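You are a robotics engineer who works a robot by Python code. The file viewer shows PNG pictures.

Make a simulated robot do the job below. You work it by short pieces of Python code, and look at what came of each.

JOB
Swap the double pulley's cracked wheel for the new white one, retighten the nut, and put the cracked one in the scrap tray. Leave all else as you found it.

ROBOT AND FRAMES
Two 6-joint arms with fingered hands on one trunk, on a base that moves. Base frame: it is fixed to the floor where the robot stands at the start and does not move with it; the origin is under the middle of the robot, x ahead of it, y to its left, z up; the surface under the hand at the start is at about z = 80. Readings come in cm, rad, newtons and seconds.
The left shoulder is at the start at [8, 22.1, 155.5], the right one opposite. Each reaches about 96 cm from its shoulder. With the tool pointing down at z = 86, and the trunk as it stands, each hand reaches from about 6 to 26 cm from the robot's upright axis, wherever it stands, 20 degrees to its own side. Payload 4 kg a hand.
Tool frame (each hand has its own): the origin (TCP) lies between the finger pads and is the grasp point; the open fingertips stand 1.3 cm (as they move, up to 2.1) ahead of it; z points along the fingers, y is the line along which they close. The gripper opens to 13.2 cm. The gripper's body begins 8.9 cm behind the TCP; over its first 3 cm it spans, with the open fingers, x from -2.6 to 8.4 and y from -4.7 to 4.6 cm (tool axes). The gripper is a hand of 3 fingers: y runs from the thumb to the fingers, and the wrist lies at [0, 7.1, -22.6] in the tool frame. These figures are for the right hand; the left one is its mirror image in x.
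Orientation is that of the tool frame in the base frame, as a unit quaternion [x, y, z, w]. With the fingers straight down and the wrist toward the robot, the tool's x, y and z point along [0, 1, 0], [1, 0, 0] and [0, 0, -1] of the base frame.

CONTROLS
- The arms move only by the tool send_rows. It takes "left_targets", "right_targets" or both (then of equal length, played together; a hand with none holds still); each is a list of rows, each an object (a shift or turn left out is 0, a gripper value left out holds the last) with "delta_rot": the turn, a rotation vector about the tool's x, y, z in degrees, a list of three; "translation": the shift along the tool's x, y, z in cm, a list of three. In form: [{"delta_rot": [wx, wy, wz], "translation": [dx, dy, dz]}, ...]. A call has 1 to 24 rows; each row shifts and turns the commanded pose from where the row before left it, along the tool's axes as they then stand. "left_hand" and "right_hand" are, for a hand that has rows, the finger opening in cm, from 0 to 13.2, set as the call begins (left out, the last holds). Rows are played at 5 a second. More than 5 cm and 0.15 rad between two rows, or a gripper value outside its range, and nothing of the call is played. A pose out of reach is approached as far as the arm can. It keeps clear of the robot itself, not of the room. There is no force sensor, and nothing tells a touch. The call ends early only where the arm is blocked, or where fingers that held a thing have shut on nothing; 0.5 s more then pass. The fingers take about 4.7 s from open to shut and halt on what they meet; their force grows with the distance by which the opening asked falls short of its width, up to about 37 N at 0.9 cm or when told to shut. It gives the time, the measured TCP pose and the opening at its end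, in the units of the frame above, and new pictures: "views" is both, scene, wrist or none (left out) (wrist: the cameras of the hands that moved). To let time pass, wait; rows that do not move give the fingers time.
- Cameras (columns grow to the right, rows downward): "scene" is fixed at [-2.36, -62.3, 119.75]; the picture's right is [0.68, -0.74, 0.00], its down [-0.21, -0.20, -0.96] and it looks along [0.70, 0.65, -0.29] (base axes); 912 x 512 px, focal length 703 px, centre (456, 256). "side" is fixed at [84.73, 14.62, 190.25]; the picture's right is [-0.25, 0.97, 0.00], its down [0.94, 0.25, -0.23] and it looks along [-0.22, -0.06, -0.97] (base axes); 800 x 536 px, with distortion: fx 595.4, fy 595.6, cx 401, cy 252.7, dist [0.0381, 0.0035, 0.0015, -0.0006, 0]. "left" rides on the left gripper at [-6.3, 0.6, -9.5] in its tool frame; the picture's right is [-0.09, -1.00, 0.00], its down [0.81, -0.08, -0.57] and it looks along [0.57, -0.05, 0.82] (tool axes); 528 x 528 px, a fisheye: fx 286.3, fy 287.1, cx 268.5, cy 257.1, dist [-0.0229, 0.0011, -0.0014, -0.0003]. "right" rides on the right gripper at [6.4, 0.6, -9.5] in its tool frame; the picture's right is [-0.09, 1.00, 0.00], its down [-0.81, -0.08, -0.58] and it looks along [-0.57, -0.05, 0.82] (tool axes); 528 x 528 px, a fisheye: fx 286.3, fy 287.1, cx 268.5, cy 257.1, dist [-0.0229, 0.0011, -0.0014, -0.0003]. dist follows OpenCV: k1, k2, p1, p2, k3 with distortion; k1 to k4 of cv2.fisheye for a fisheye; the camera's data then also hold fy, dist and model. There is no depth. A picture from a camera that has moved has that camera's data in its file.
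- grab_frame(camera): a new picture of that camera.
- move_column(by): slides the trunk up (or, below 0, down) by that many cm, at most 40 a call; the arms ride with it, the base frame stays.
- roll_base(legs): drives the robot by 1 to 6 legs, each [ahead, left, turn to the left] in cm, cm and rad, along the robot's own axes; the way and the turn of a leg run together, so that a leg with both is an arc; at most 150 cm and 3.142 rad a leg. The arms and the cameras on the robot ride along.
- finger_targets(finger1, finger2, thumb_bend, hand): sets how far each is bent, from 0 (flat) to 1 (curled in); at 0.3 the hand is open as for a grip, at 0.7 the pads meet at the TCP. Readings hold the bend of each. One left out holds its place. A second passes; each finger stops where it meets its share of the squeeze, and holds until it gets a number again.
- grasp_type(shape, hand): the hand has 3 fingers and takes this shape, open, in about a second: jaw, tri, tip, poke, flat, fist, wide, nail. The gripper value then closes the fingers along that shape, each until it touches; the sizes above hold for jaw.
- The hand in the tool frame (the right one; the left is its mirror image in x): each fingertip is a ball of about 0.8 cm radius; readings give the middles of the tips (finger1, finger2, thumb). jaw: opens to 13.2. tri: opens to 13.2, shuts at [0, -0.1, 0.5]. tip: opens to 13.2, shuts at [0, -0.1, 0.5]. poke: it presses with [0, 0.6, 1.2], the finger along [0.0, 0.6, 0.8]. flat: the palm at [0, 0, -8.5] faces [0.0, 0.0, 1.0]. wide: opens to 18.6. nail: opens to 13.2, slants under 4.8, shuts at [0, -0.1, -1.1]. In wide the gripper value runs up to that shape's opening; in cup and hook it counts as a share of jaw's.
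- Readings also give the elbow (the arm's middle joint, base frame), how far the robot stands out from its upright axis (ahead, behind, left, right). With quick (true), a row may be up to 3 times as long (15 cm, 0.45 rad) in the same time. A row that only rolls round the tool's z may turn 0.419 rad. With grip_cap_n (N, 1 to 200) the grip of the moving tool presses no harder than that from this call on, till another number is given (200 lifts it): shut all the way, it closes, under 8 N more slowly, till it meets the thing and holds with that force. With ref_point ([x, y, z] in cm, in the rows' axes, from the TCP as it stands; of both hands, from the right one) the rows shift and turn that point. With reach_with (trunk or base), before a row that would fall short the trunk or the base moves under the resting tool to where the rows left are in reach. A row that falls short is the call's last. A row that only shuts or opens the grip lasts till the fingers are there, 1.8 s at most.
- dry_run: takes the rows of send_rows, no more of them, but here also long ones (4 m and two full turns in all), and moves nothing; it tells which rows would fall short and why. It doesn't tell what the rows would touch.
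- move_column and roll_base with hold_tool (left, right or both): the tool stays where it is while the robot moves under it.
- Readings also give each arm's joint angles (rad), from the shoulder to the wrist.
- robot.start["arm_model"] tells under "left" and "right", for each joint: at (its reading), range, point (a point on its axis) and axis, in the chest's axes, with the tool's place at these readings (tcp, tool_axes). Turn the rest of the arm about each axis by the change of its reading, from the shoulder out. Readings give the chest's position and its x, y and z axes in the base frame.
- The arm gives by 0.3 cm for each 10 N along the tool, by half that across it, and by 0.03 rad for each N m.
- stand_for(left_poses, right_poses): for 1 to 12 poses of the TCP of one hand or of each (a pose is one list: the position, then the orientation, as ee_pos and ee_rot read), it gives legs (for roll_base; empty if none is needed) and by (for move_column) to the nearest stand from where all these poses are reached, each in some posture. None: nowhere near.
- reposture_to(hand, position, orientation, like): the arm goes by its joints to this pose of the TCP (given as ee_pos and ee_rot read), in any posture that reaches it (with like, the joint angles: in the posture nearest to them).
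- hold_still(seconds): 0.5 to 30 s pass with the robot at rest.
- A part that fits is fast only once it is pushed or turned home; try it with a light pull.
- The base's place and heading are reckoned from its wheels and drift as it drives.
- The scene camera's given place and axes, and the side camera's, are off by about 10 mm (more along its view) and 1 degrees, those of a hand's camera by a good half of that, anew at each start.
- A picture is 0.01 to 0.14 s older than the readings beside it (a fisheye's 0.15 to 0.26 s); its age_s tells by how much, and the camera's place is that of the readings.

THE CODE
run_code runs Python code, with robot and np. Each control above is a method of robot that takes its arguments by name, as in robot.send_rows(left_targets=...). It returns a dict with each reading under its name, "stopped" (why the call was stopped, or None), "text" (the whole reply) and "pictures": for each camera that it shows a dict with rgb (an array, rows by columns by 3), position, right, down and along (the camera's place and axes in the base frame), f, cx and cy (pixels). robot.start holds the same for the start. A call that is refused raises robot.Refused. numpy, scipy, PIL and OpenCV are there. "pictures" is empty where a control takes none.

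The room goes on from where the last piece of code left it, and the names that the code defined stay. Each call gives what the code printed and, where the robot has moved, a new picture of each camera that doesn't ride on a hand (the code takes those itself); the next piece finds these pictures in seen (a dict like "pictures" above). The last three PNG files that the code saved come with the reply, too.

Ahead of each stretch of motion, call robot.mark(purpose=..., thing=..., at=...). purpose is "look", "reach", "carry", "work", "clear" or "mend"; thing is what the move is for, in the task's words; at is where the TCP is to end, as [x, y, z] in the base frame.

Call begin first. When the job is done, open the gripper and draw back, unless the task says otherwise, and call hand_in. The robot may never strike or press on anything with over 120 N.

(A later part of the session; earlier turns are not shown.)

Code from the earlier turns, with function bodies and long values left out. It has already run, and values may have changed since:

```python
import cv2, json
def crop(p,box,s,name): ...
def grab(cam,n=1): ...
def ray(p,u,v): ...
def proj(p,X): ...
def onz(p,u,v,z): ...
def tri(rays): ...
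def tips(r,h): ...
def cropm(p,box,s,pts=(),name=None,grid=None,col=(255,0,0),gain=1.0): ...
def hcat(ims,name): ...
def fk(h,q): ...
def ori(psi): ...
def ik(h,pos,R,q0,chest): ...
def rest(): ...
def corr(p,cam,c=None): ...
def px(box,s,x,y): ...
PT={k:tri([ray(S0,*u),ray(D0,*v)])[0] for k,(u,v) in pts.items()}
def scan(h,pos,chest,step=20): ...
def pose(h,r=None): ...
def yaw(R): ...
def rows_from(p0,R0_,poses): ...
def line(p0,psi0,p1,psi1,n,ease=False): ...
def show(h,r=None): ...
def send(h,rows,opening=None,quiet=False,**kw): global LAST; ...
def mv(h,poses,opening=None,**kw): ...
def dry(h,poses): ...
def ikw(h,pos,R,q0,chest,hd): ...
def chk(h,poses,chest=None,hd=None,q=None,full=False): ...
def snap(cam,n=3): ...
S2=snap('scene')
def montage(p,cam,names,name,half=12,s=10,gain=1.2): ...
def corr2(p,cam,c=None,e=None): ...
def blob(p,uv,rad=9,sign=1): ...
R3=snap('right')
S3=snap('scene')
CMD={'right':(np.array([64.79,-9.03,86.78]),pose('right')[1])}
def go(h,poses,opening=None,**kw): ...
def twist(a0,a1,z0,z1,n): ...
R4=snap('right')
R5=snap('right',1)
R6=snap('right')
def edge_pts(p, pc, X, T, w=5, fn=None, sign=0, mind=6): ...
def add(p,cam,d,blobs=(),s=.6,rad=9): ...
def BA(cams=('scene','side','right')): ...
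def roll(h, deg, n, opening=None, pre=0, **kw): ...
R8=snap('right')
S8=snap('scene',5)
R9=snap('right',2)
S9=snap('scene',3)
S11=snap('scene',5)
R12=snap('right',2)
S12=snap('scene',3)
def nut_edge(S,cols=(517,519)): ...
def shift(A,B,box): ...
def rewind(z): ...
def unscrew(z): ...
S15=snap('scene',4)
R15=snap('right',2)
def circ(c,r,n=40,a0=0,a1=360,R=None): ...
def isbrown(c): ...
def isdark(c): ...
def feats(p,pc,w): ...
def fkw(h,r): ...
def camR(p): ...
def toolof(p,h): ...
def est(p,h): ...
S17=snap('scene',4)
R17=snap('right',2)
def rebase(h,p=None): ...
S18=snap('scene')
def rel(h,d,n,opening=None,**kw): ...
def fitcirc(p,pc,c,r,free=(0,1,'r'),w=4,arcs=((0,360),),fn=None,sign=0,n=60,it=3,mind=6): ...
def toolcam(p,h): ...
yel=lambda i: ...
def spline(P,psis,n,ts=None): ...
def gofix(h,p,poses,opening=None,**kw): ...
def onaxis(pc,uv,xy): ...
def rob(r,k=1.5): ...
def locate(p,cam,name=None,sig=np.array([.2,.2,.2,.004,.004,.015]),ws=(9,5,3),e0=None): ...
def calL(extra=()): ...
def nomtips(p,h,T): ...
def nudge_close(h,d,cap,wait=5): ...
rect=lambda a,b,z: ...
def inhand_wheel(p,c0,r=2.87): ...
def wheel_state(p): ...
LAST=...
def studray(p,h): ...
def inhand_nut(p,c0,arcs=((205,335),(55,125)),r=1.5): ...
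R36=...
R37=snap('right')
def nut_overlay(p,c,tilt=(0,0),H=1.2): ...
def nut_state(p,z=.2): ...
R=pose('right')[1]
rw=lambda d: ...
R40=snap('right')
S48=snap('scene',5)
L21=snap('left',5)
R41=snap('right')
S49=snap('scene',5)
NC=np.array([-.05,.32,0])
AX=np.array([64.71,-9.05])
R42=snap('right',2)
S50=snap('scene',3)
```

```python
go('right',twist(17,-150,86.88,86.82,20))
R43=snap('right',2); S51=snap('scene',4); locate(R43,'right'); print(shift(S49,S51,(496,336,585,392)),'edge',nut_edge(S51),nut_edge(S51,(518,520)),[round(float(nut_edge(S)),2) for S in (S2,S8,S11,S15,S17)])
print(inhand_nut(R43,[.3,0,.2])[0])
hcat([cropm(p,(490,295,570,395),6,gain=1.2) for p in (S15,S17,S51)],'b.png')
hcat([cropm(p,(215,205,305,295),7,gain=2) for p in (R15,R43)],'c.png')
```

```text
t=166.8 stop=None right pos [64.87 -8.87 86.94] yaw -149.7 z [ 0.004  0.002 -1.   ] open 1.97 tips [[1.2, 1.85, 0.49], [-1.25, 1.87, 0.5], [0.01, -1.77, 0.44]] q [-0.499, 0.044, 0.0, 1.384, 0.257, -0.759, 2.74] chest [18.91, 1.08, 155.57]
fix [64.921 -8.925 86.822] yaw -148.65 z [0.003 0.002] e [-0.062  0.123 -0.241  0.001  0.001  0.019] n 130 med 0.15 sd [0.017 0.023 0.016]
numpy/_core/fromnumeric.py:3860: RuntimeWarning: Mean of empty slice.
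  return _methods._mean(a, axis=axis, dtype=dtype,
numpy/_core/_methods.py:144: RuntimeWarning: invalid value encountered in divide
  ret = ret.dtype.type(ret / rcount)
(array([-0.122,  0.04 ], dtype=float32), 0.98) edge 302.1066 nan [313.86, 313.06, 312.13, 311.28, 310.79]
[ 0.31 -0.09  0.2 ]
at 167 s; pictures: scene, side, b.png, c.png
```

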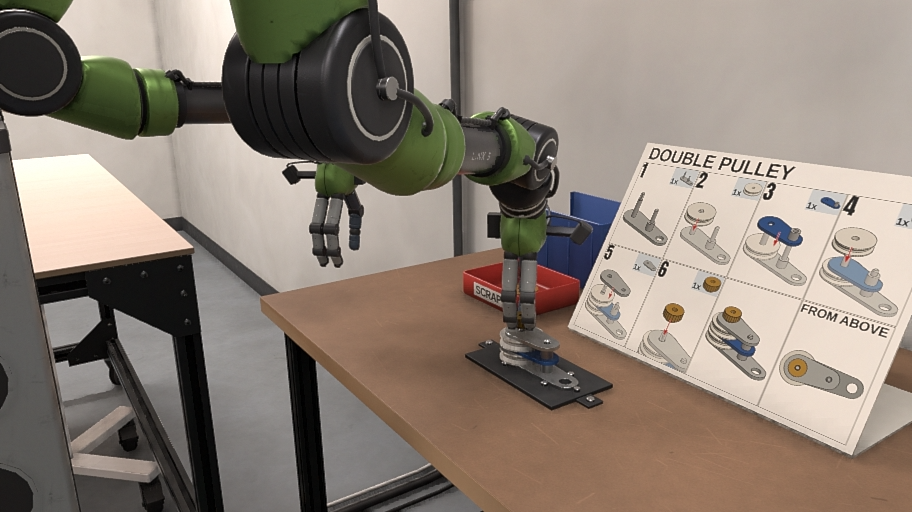

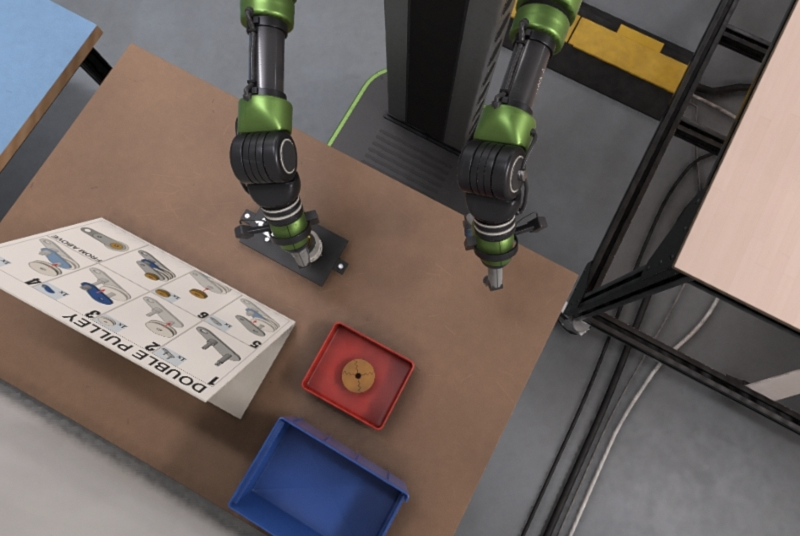

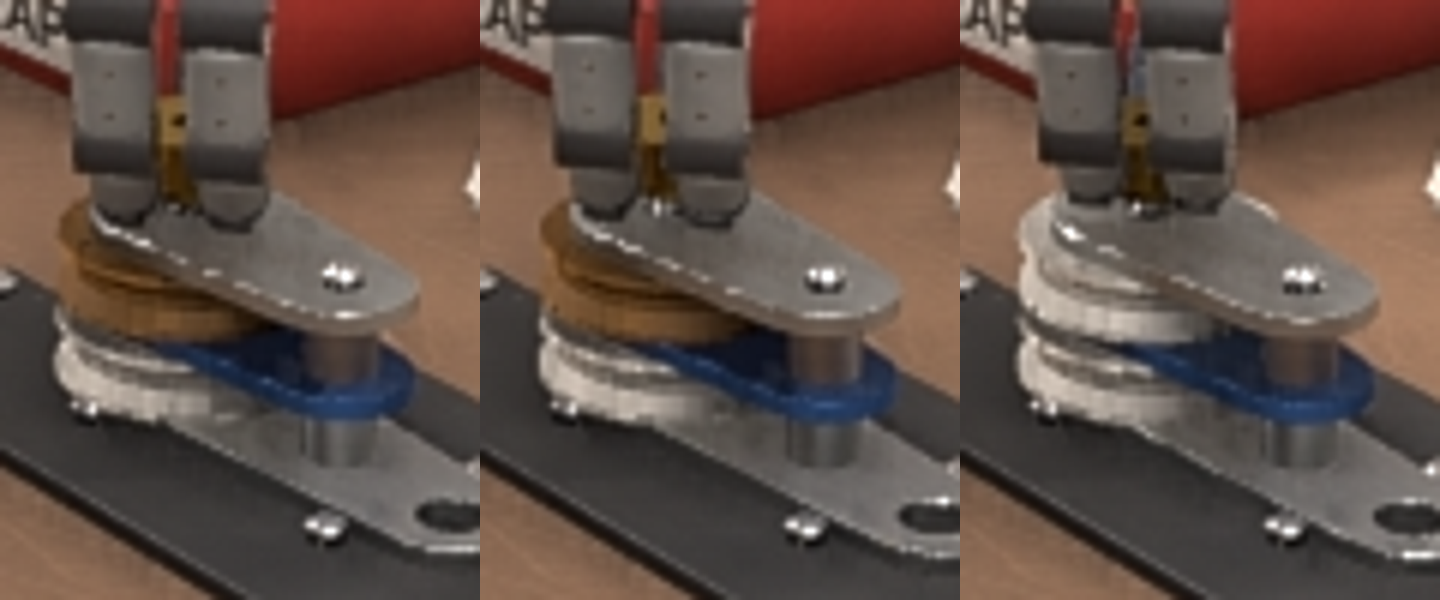

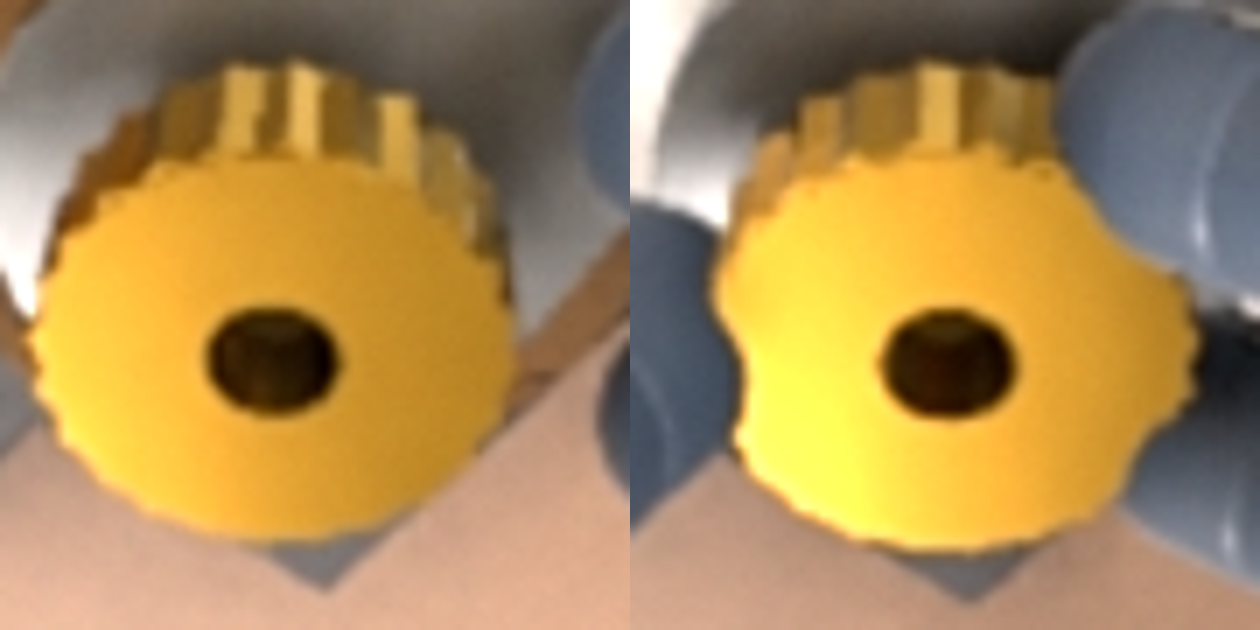

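```python
def rewind_cw(z,up=.18):
    global NC
    rel('right',[0,0,up],2,opening=4.0,quiet=True); CMD['right']=(CMD['right'][0]+[0,0,up],CMD['right'][1])
    NC=np.array([0,.11,0]); tgt=np.r_[AX,z]-ori(183).apply(NC); a=yaw(CMD['right'][1])
    n=max(4,int(round((183-a)/18.5))); w=np.ones(n); w[0]=w[-1]=.55; w*=(183-a)/w.sum()
    send('right',rows_from(*CMD['right'],[(tgt,ori(a))])+[{'delta_rot':[0,0,float(-x)]} for x in w]); CMD['right']=(tgt,ori(183))
def screw(z,cap=10,end=-150):
    global NC
    p=snap('right',2); t,R=locate(p,'right'); h=inhand_nut(p,[.12,0,z-.2-t[2]])[0]; print('open: nut in hand',h)
    if np.abs(h[:2]-[.11,0]).max()>.3: return None
    send('right',[{}],opening=0,grip_cap_n=cap,quiet=True)
    p=snap('right',2); t,R=locate(p,'right'); h=inhand_nut(p,[.12,0,z-.2-t[2]])[0]; print('shut: nut in hand',h)
    NC=np.array([h[1]*.7,h[0],0]); z0=CMD['right'][0][2]
    CMD['right']=(np.r_[AX,z0]-ori(183).apply(NC),CMD['right'][1])
    go('right',twist(183,17,z0,z0-.08,20),quiet=True)
    q=snap('right',2); s=snap('scene',3); locate(q,'right')
    if not LAST['stopped'] and end<17: go('right',twist(17,end,z0-.08,z0-.15,int(np.ceil((17-end)/8.4))))
    return q,s
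rewind_cw(87.1)
o=screw(87.25)
R45=snap('right',2); S53=snap('scene',4); locate(R45,'right'); print(shift(S49,S53,(496,336,585,392)))
if o:
    R44,S52=o
    hcat([cropm(p,(490,295,570,395),6,gain=1.2) for p in (S12,S52,S53)],'b.png')
    hcat([cropm(p,(220,210,300,295),6,gain=1.7) for p in (R12,R44,R45)],'c.png')
```

```text
t=172.5 stop=None right pos [64.85 -8.96 87.12] yaw -177.1 z [ 0.001  0.001 -1.   ] open 3.99 tips [[1.21, 2.8, 0.47], [-1.16, 2.78, 0.47], [-0.11, -2.92, 0.4]] q [-0.586, 0.038, 0.0, 1.395, -0.267, -0.77, -2.724] chest [18.96, 1.09, 155.58]
fix [64.786 -8.99  87.024] yaw -177.29 z [0.003 0.002] e [ 0.    -0.07  -0.052  0.004  0.    -0.004] n 118 med 0.20 sd [0.026 0.019 0.016]
open: nut in hand [0.12  0.021 0.026]
fix [64.789 -8.946 86.921] yaw -176.84 z [ 0.002 -0.005] e [ 0.054 -0.03  -0.142 -0.003 -0.     0.005] n 116 med 0.12 sd [0.027 0.02  0.021]
shut: nut in hand [0.167 0.051 0.129]
fix [64.582 -9.211 86.903] yaw 18.41 z [-0.    -0.005] e [ 0.056 -0.23  -0.126 -0.005  0.001  0.025] n 114 med 0.16 sd [0.026 0.022 0.02 ]
t=183.3 stop=None right pos [64.8  -8.92 86.99] yaw -150.2 z [ 0.001  0.006 -1.   ] open 2.25 tips [[1.25, 1.73, 0.56], [-1.18, 1.71, 0.43], [-0.05, -2.02, 0.28]] q [-0.497, 0.037, 0.0, 1.393, 0.26, -0.761, 2.745] chest [19.09, 1.17, 155.52]
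fix [64.71  -8.936 86.871] yaw -148.42 z [-0.002  0.005] e [-0.036 -0.044 -0.128 -0.001  0.004  0.029] n 132 med 0.16 sd [0.018 0.023 0.015]
(array([-0.11 , -0.063], dtype=float32), 0.98)
at 183 s; pictures: scene, side, b.png, c.png
```

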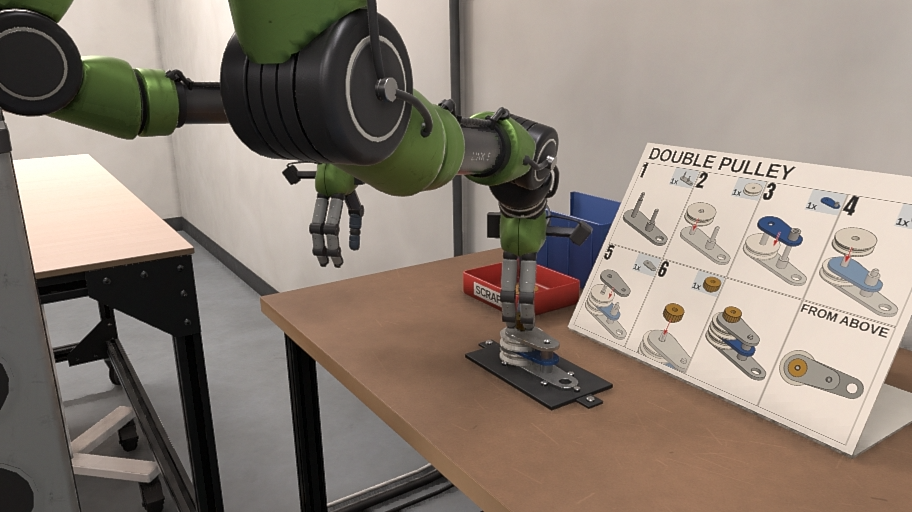

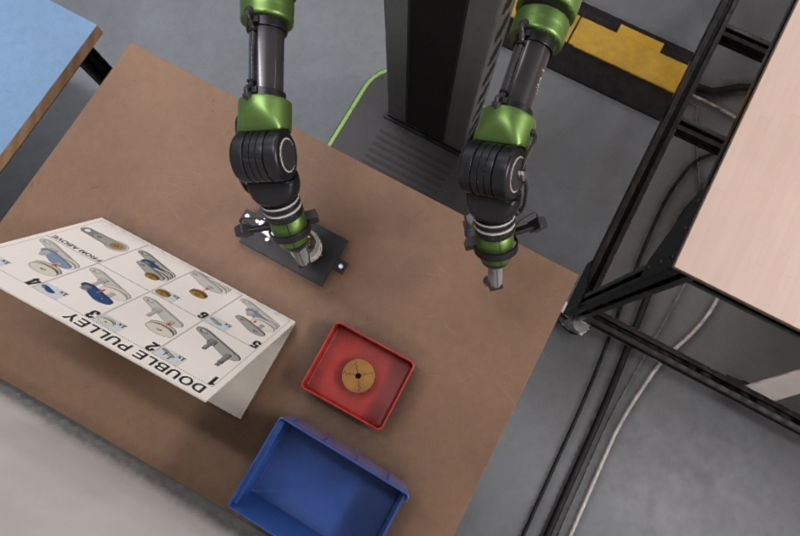

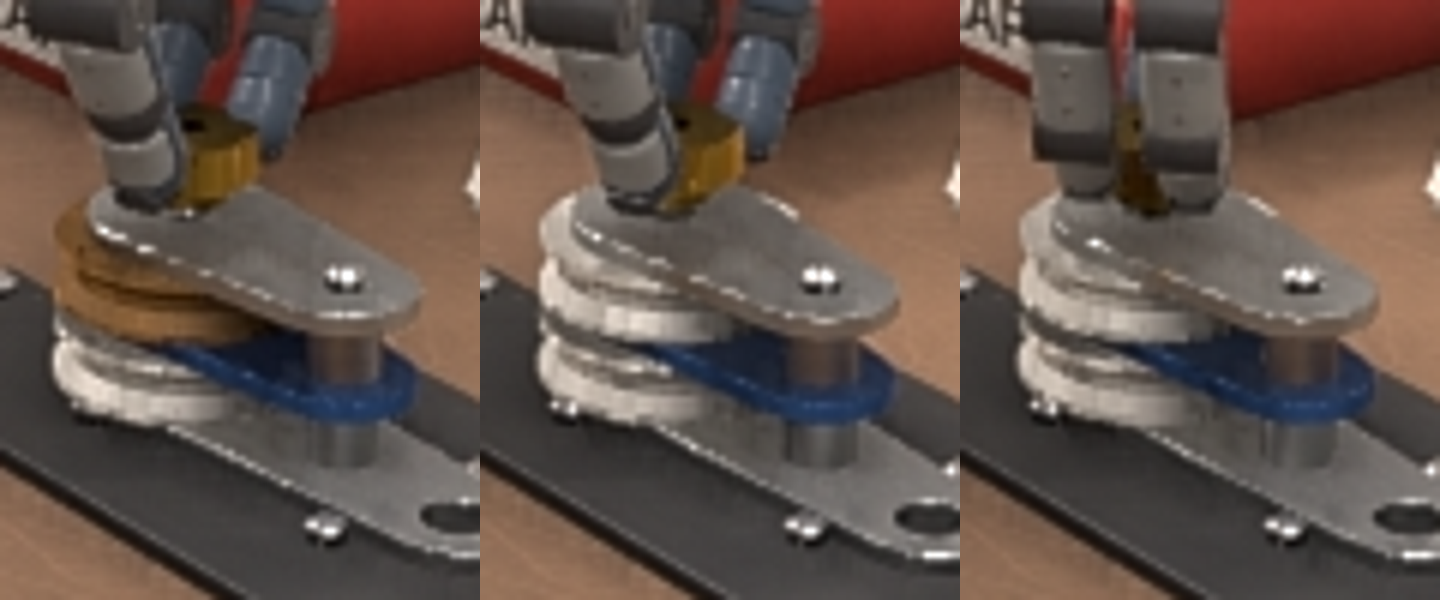

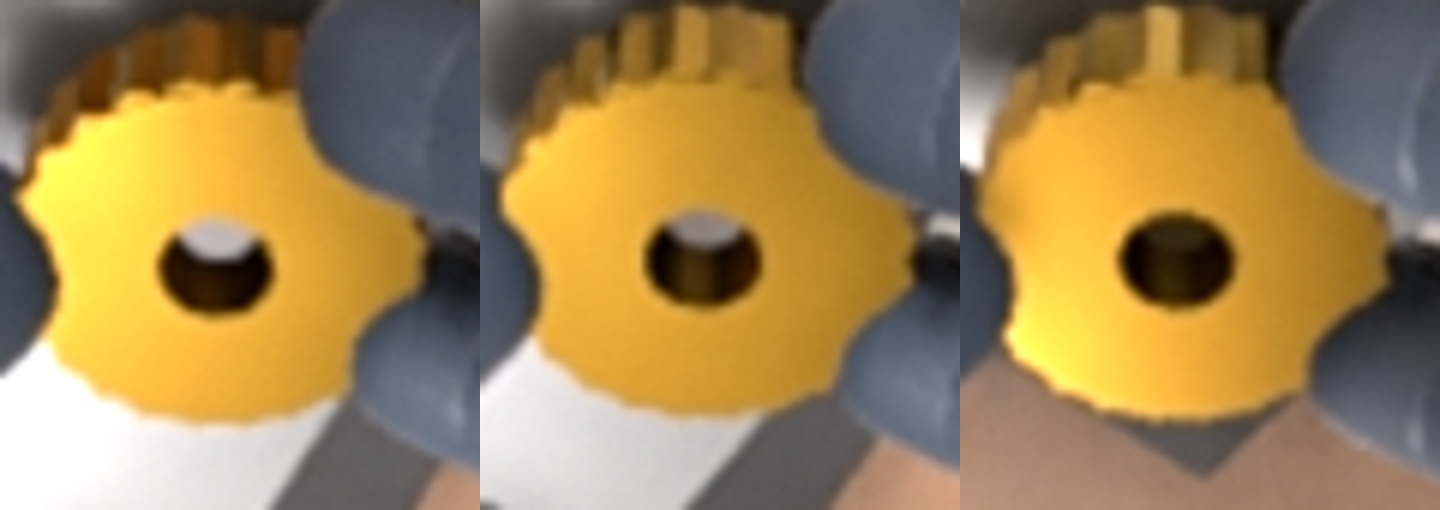

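```python
rewind_cw(86.96,up=.08)
o=screw(87.14)
R47=snap('right',2); S55=snap('scene',4); locate(R47,'right'); print(shift(S49,S55,(496,336,585,392)))
if o:
    R46,S54=o
    hcat([cropm(p,(490,295,570,395),6,gain=1.2) for p in (S9,S54,S55)],'b.png')
    hcat([cropm(p,(232,228,282,280),7,gain=1.7) for p in (R9,R46,R8,R47)],'c.png')
```

```text
t=189.1 stop=None right pos [64.84 -9.13 87.03] yaw -176.9 z [ 0.003  0.    -1.   ] open 4.04 tips [[1.23, 2.86, 0.43], [-1.23, 2.81, 0.46], [0.01, -2.89, 0.35]] q [-0.586, 0.037, 0.0, 1.396, -0.267, -0.768, -2.728] chest [19.06, 1.2, 155.53]
fix [64.796 -9.081 87.001] yaw -177.33 z [ 0.003 -0.002] e [ 0.014 -0.001 -0.065  0.003  0.001 -0.009] n 123 med 0.18 sd [0.025 0.018 0.016]
open: nut in hand [ 0.089 -0.081 -0.061]
fix [64.765 -9.074 86.894] yaw -176.78 z [ 0.002 -0.004] e [ 0.029 -0.033 -0.155 -0.001 -0.     0.005] n 115 med 0.14 sd [0.027 0.02  0.022]
shut: nut in hand [ 0.111 -0.074  0.046]
fix [64.54  -9.09  86.926] yaw 17.69 z [-0.004 -0.006] e [ 0.006 -0.209 -0.217 -0.006  0.001  0.015] n 110 med 0.14 sd [0.025 0.021 0.02 ]
t=200.5 stop=None right pos [64.62 -9.06 87.02] yaw -150.1 z [ 0.  0. -1.] open 2.32 tips [[1.22, 1.63, 0.5], [-1.2, 1.79, 0.49], [-0.01, -2.07, 0.41]] q [-0.497, 0.037, 0.0, 1.396, 0.253, -0.766, 2.749] chest [18.99, 0.99, 155.46]
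fix [64.701 -9.054 86.916] yaw -149.73 z [-0.001  0.002] e [-0.007  0.033 -0.194  0.001  0.     0.007] n 141 med 0.17 sd [0.018 0.021 0.015]
(array([-0.172, -0.078], dtype=float32), 0.97)
at 201 s; pictures: scene, side, b.png, c.png
```

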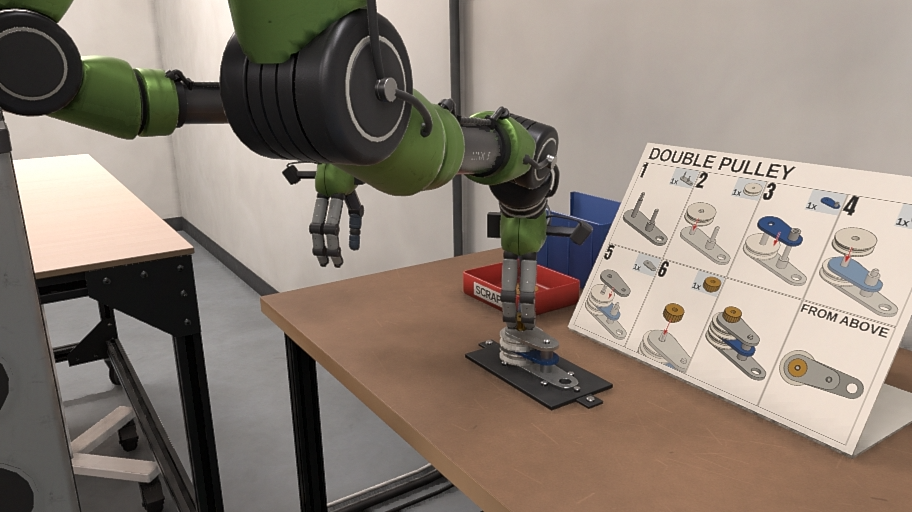

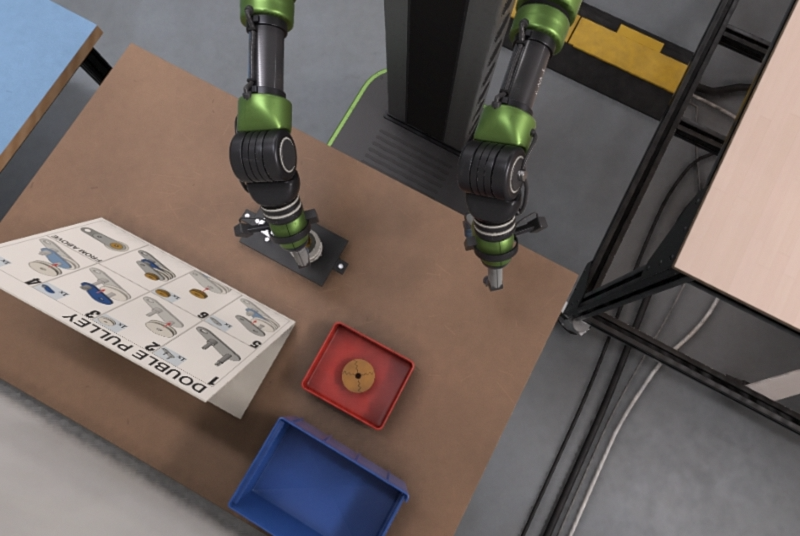

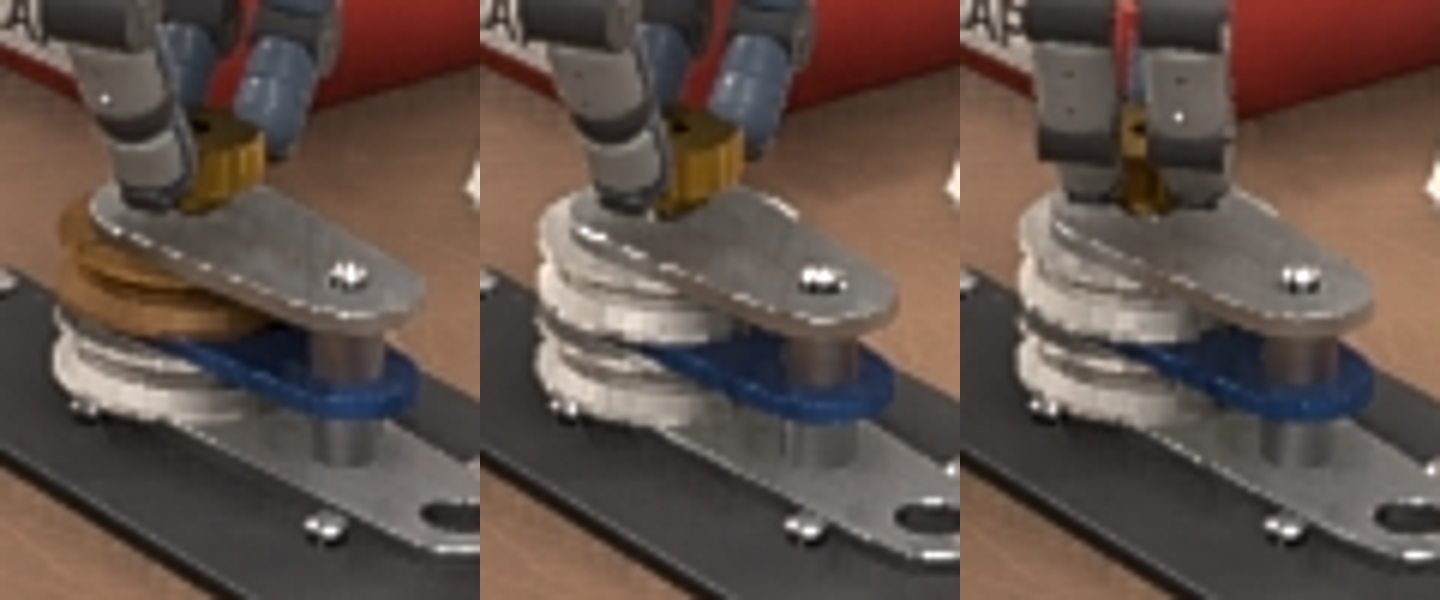

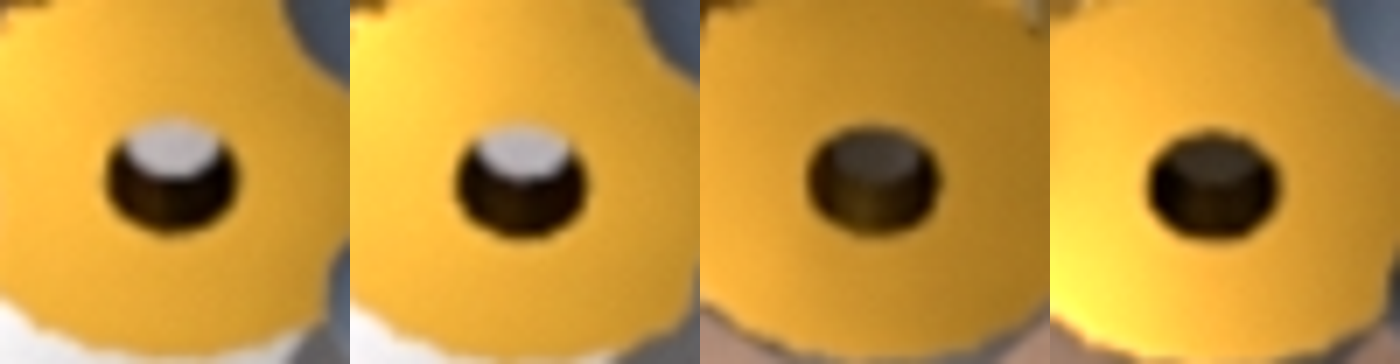

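```python
CMD['right']=(np.r_[CMD['right'][0][:2],87.03],CMD['right'][1])
rewind_cw(86.86,up=.0)
o=screw(87.02)
R49=snap('right',4); S57=snap('scene',5); locate(R49,'right'); print(shift(S49,S57,(496,336,585,392)))
print('eye',fitcirc(R49,corr2(R49,'right'),PT['eye']+[0,-.05,0],.8,w=4)[0],fitcirc(R47,corr2(R47,'right'),PT['eye']+[0,-.05,0],.8,w=4)[0])
if o:
    R48,S56=o
    hcat([cropm(p,(490,295,570,395),6,gain=1.2) for p in (S3,S56,S57)],'b.png')
    hcat([cropm(p,(232,228,282,280),7,gain=1.7) for p in (R5,R48,R3,R49)],'c.png')
```

```text
t=206.3 stop=None right pos [64.72 -9.01 87.1 ] yaw -176.9 z [ 0.001 -0.001 -1.   ] open 4.12 tips [[1.18, 2.79, 0.55], [-1.18, 2.83, 0.49], [0.0, -2.9, 0.4]] q [-0.585, 0.037, 0.0, 1.396, -0.264, -0.766, -2.73] chest [18.96, 1.0, 155.47]
fix [64.745 -9.065 86.944] yaw -177.23 z [0.002 0.001] e [ 0.059  0.06  -0.061  0.001  0.001 -0.005] n 122 med 0.22 sd [0.025 0.018 0.016]
open: nut in hand [ 0.09  -0.085 -0.124]
fix [64.762 -8.996 86.808] yaw -176.86 z [ 0.002 -0.001] e [ 0.057 -0.026 -0.162 -0.001 -0.     0.005] n 116 med 0.13 sd [0.026 0.019 0.021]
shut: nut in hand [ 0.092 -0.013  0.012]
fix [64.587 -9.158 86.756] yaw 18.03 z [ 0.001 -0.007] e [-0.025 -0.207 -0.066 -0.005  0.001  0.021] n 112 med 0.14 sd [0.025 0.02  0.02 ]
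t=217.0 stop=None right pos [64.77 -8.97 86.98] yaw -150.1 z [ 0.004  0.007 -1.   ] open 2.22 tips [[1.28, 1.64, 0.44], [-1.13, 1.77, 0.45], [-0.01, -2.0, 0.33]] q [-0.499, 0.033, 0.0, 1.396, 0.257, -0.761, 2.747] chest [19.01, 1.06, 155.47]
fix [64.641 -8.921 86.885] yaw -148.70 z [0.001 0.003] e [ 0.048  0.003 -0.153 -0.003  0.003  0.023] n 133 med 0.16 sd [0.018 0.022 0.015]
(array([-0.305, -0.319], dtype=float32), 0.94)
eye [ 62.539 -17.498  81.39 ] [ 62.536 -17.528  81.39 ]
at 217 s; pictures: scene, side, b.png, c.png
```

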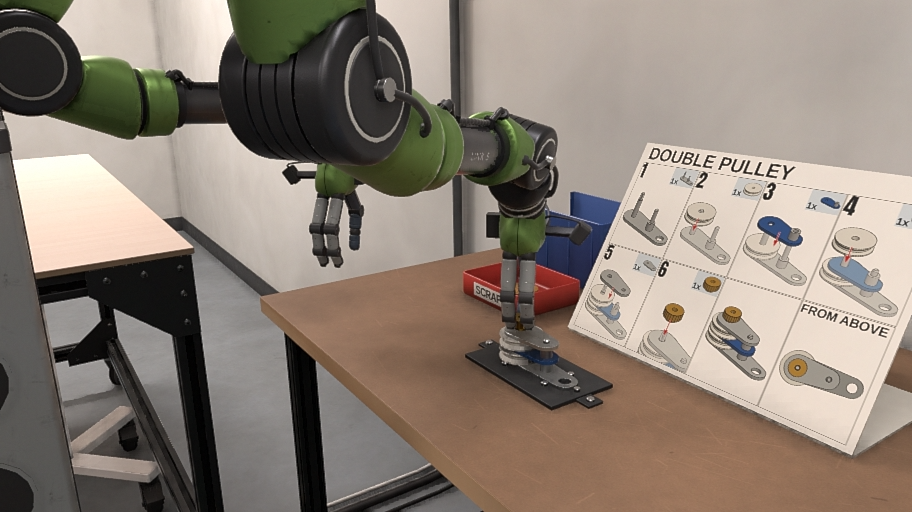

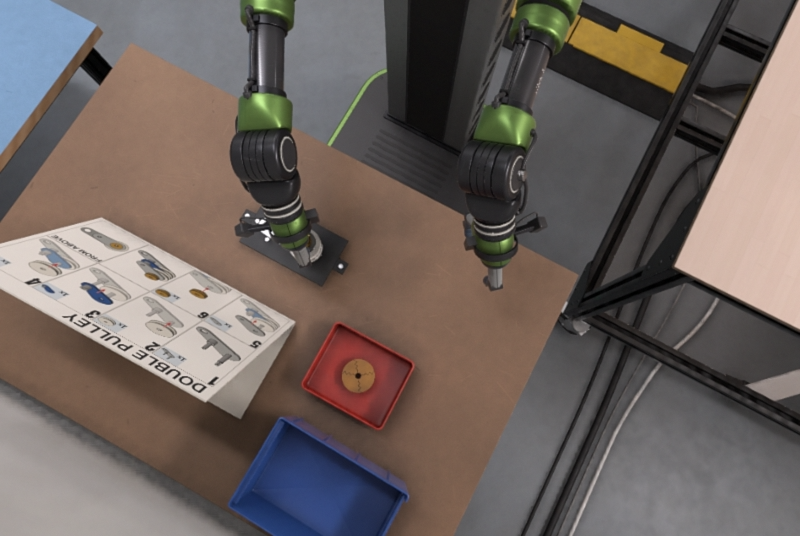

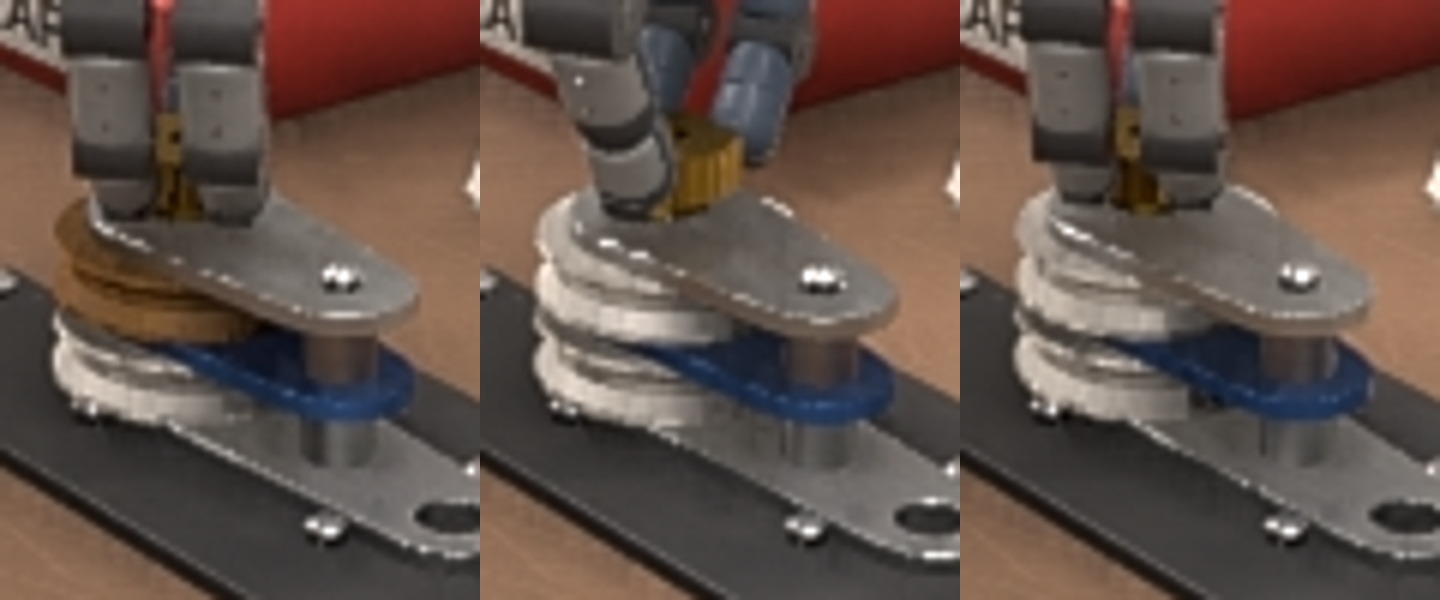

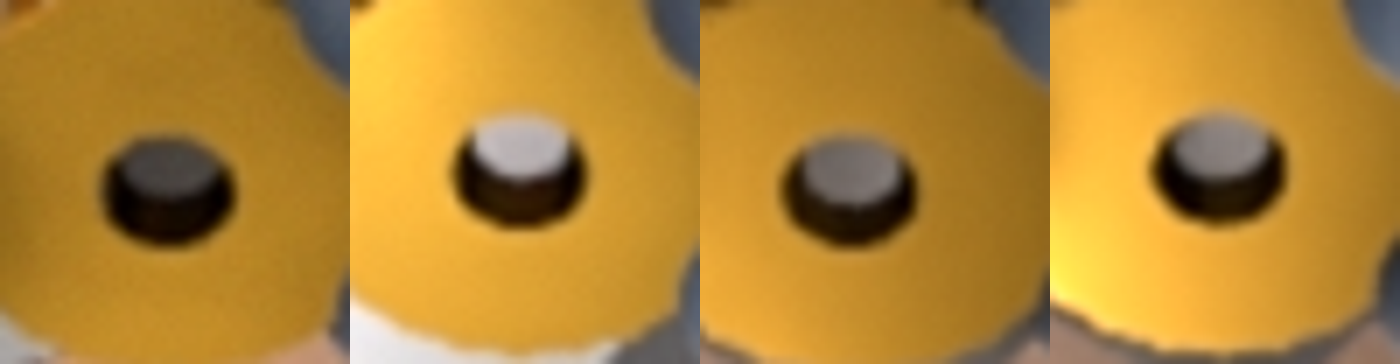

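```python
def knurl(p,z=.1,ks=(24,)):
    pc=toolcam(p,'right'); h=inhand_nut(p,[.15,0,z]); c=h[0]; r0=h[3]
    a=np.radians(np.arange(212,328,.5)); rr=np.linspace(r0-.2,r0+.2,33)
    X=np.stack([c[0]+rr[None]*np.cos(a)[:,None],c[1]+rr[None]*np.sin(a)[:,None],np.full((len(a),len(rr)),c[2])],-1)
    U=proj(pc,X.reshape(-1,3)).reshape(len(a),len(rr),2).astype(np.float32); im=p['rgb'].astype(np.float32)
    g=cv2.remap(im,U[...,0],U[...,1],cv2.INTER_CUBIC); i0=g[:,:3].mean(1); o0=g[:,-3:].mean(1); d=i0-o0
    e=np.clip(((g-o0[:,None])*d[:,None]).sum(2)/(d*d).sum(1)[:,None],0,1).sum(1)*(rr[1]-rr[0]); e=e-np.polyval(np.polyfit(a-a.mean(),e,4),a-a.mean()); w=np.hanning(len(a))
    F=[(e*w*np.exp(1j*k*(a-a.mean()))).sum()/w.sum()*2 for k in ks]
    return [(k,round(float(abs(f)),3),round(float(np.degrees(np.angle(f))/k),1)) for k,f in zip(ks,F)]
print(knurl(R36,ks=(18,20,22,24,26,28)))
for k,p in (('R3',R3),('R4',R4),('R5',R5),('R6',R6),('R37',R37),('R41',R41),('R42',R42),('R43',R43),('R46',R46),('R47',R47),('R48',R48),('R49',R49)): print(k,knurl(p))
rel('right',[0,0,-.12],2,opening=4.0,quiet=True)
NC=np.array([0,.11,0]); R=pose('right')[1]
d=np.r_[(AX-ori(50).apply(NC)[:2])-(AX-ori(-150).apply([0,.09,0])[:2]),-.15]
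n=11; w=np.ones(n); w[0]=w[-1]=.55; w*=200/w.sum()
send('right',[{'translation':[float(v) for v in R.inv().apply(d)]}]+[{'delta_rot':[0,0,float(-x)]} for x in w])
R50=snap('right',3); S58=snap('scene',4); t,R=locate(R50,'right'); print(inhand_nut(R50,[.1,0,86.72-t[2]]),knurl(R50))
hcat([cropm(R50,(180,170,340,320),4.5,gain=1.3),cropm(S58,(480,290,585,395),6.4,gain=1.2)],'a.png')
```

```text
[(18, 0.001, 9.3), (20, 0.004, -0.2), (22, 0.013, -0.2), (24, 0.016, -0.1), (26, 0.01, 0.1), (28, 0.002, 1.3)]
R3 [(24, 0.012, 2.1)]
R4 [(24, 0.013, 3.3)]
R5 [(24, 0.01, 1.6)]
R6 [(24, 0.021, 1.5)]
R37 [(24, 0.016, -1.1)]
R41 [(24, 0.018, 1.0)]
R42 [(24, 0.01, 2.5)]
R43 [(24, 0.01, 1.1)]
R46 [(24, 0.014, 3.8)]
R47 [(24, 0.014, 6.2)]
R48 [(24, 0.008, 6.8)]
R49 [(24, 0.011, -5.6)]
t=221.8 stop=None right pos [64.5  -9.15 86.79] yaw 49.9 z [-0.002  0.001 -1.   ] open 4.0 tips [[1.19, 2.71, 0.57], [-1.21, 2.76, 0.51], [-0.05, -2.88, 0.37]] q [-0.614, 0.45, 0.0, 0.813, -0.33, -1.878, -0.501] chest [19.06, 1.11, 155.48]
fix [64.584 -9.284 86.622] yaw 49.91 z [-0.001  0.   ] e [ 0.11  -0.166 -0.066  0.     0.002  0.002] n 121 med 0.28 sd [0.023 0.022 0.025]
(array([ 0.319, -0.047,  0.098]), np.float64(0.4231), array([ 0.317, -0.018,  0.098]), np.float64(1.485)) [(24, 0.013, 4.8)]
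at 222 s; pictures: scene, side, a.png
```

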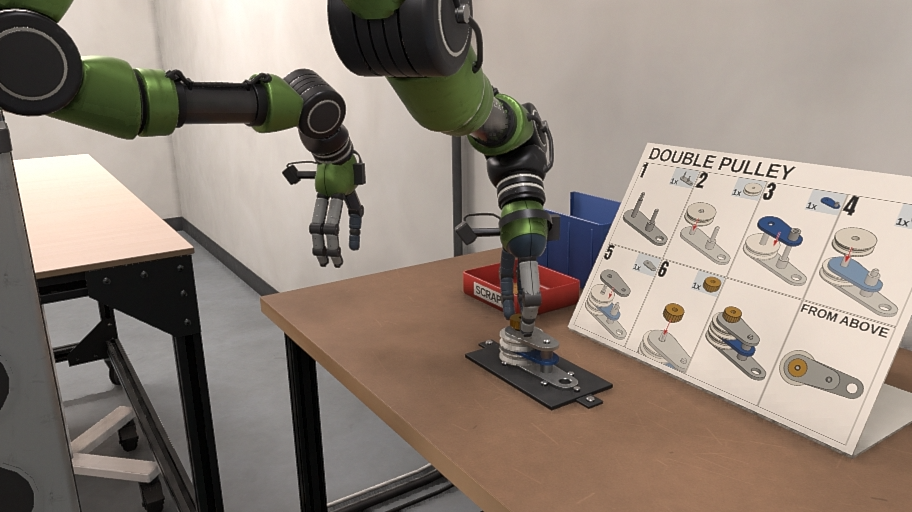

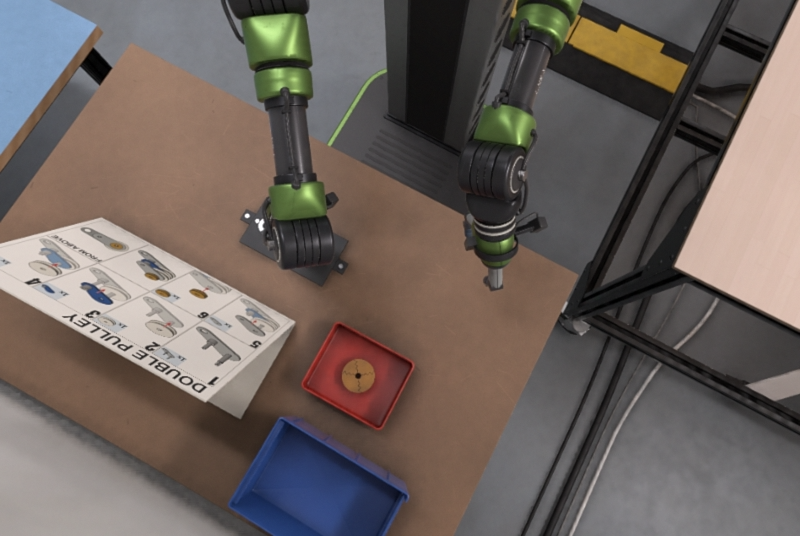

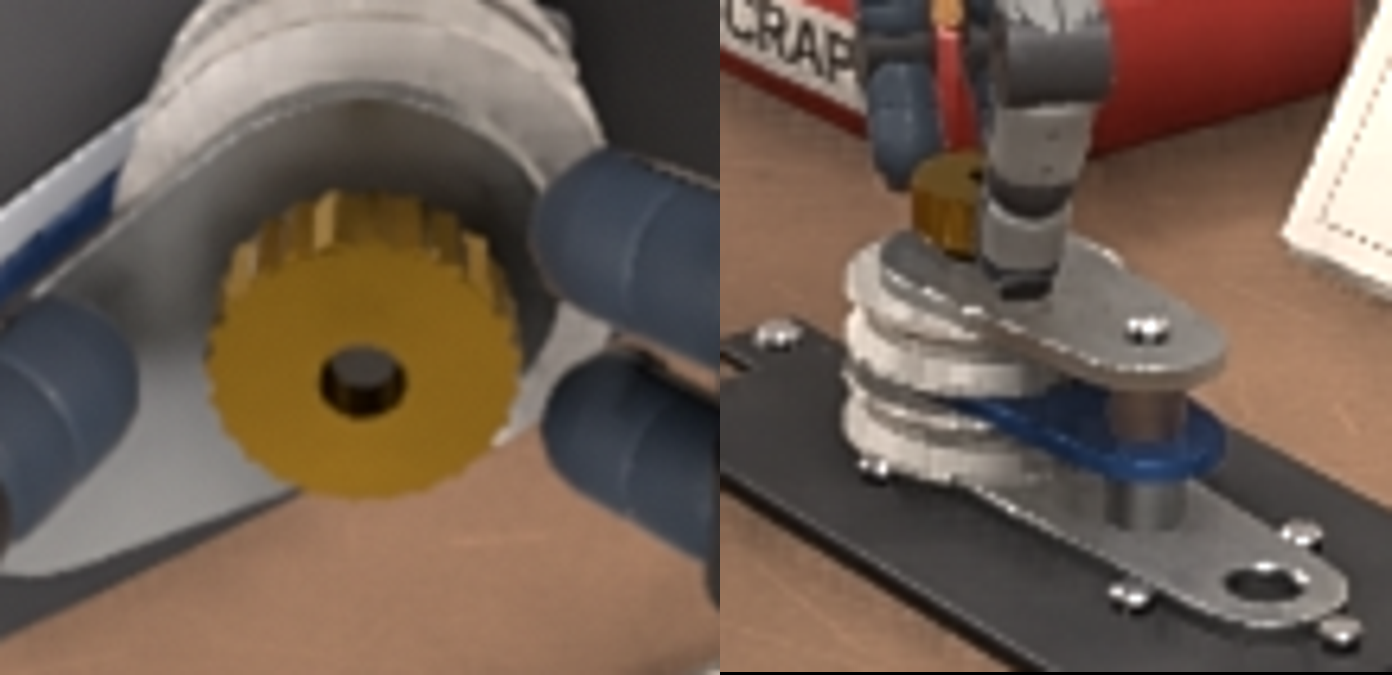

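```python
send('right',[{'translation':[-.02,.17,0]}]+[{}]*5,opening=0,grip_cap_n=25)
R51=snap('right',3); t,R=locate(R51,'right'); h=inhand_nut(R51,[.1,0,86.72-t[2]])[0]; k0=knurl(R51)[0][2]; print(h,k0)
NC=np.array([h[1]*.7,h[0],0]); CMD['right']=(np.r_[AX,86.7]-ori(50).apply(NC),ori(50))
TT=[R51]; a=50
for i in range(3):
    z=CMD['right'][0][2]
    go('right',twist(a,a-37.5,z,z-.05,5)); a-=37.5
    p=snap('right',3); TT.append(p); locate(p,'right'); k=knurl(p)[0]; s=snap('scene',3); sh=shift(S58,s,(496,336,585,392))[0]
    dk=(k[2]-k0+7.5)%15-7.5; k0=k[2]; print('step',i,'knurl',k,'slip mod 15',dk,'pulley',sh,'yaw lag',p['e'][5])
    if LAST['stopped'] or abs(dk)>3 or p['e'][5]>.04 or sh[1]<-.8: break
S59=s
hcat([cropm(p,(215,205,300,295),4.2,gain=1.6) for p in TT],'c.png')
hcat([cropm(p,(480,290,585,395),7,gain=1.2) for p in (S58,S59)],'b.png')
```

```text
t=223.5 stop=None right pos [64.74 -9.1  86.8 ] yaw 49.9 z [-0.002  0.001 -1.   ] open 2.0 tips [[1.19, 1.83, 0.51], [-1.2, 1.68, 0.44], [0.04, -1.82, 0.31]] q [-0.616, 0.459, 0.0, 0.796, -0.328, -1.871, -0.497] chest [19.06, 1.1, 155.47]
fix [64.755 -9.211 86.552] yaw 49.95 z [-0.001 -0.001] e [ 0.099 -0.199 -0.19  -0.001  0.     0.001] n 130 med 0.34 sd [0.022 0.021 0.023]
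[0.263 0.008 0.168] 3.5
t=224.9 stop=None right pos [64.61 -8.95 86.76] yaw 12.5 z [-0.007 -0.002 -1.   ] open 2.0 tips [[1.19, 1.83, 0.51], [-1.2, 1.68, 0.44], [0.04, -1.82, 0.31]] q [-0.534, 0.506, 0.0, 0.717, 0.047, -1.922, 0.07] chest [19.13, 1.09, 155.55]
fix [64.66  -9.062 86.5  ] yaw 14.28 z [-0.006 -0.009] e [-0.005 -0.145 -0.191 -0.009  0.     0.03 ] n 110 med 0.15 sd [0.024 0.019 0.019]
step 0 knurl (24, 0.005, 2.0) slip mod 15 -1.5 pulley [-0.245 -0.537] yaw lag 0.029740567035902186
t=226.3 stop=None right pos [64.51 -8.86 86.59] yaw -25.0 z [ 0.006 -0.001 -1.   ] open 2.0 tips [[1.19, 1.83, 0.51], [-1.2, 1.68, 0.44], [-0.02, -1.64, 0.27]] q [-0.456, 0.424, 0.0, 0.85, 0.408, -1.836, 0.637] chest [19.08, 1.07, 155.55]
fix [64.488 -8.906 86.45 ] yaw -23.22 z [ 0.002 -0.012] e [-0.178 -0.024 -0.188 -0.012  0.004  0.029] n 102 med 0.18 sd [0.023 0.019 0.018]
step 1 knurl (24, 0.008, 2.8) slip mod 15 0.8000000000000007 pulley [-0.198 -0.134] yaw lag 0.02851580532986646
t=227.7 stop=None right pos [64.66 -8.61 86.67] yaw -62.5 z [-0.006 -0.001 -1.   ] open 2.02 tips [[1.26, 1.71, 0.49], [-1.27, 1.81, 0.54], [0.03, -1.83, 0.29]] q [-0.401, 0.304, 0.0, 1.033, 0.656, -1.593, 1.176] chest [19.01, 1.13, 155.56]
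fix [64.558 -8.715 86.443] yaw -61.04 z [-0.    -0.004] e [-0.111 -0.042 -0.136 -0.004 -0.005  0.028] n 95 med 0.23 sd [0.023 0.022 0.028]
step 2 knurl (24, 0.007, 6.7) slip mod 15 3.9000000000000004 pulley [-0.162 -0.234] yaw lag 0.02786431952459585
at 228 s; pictures: scene, side, c.png, b.png
```

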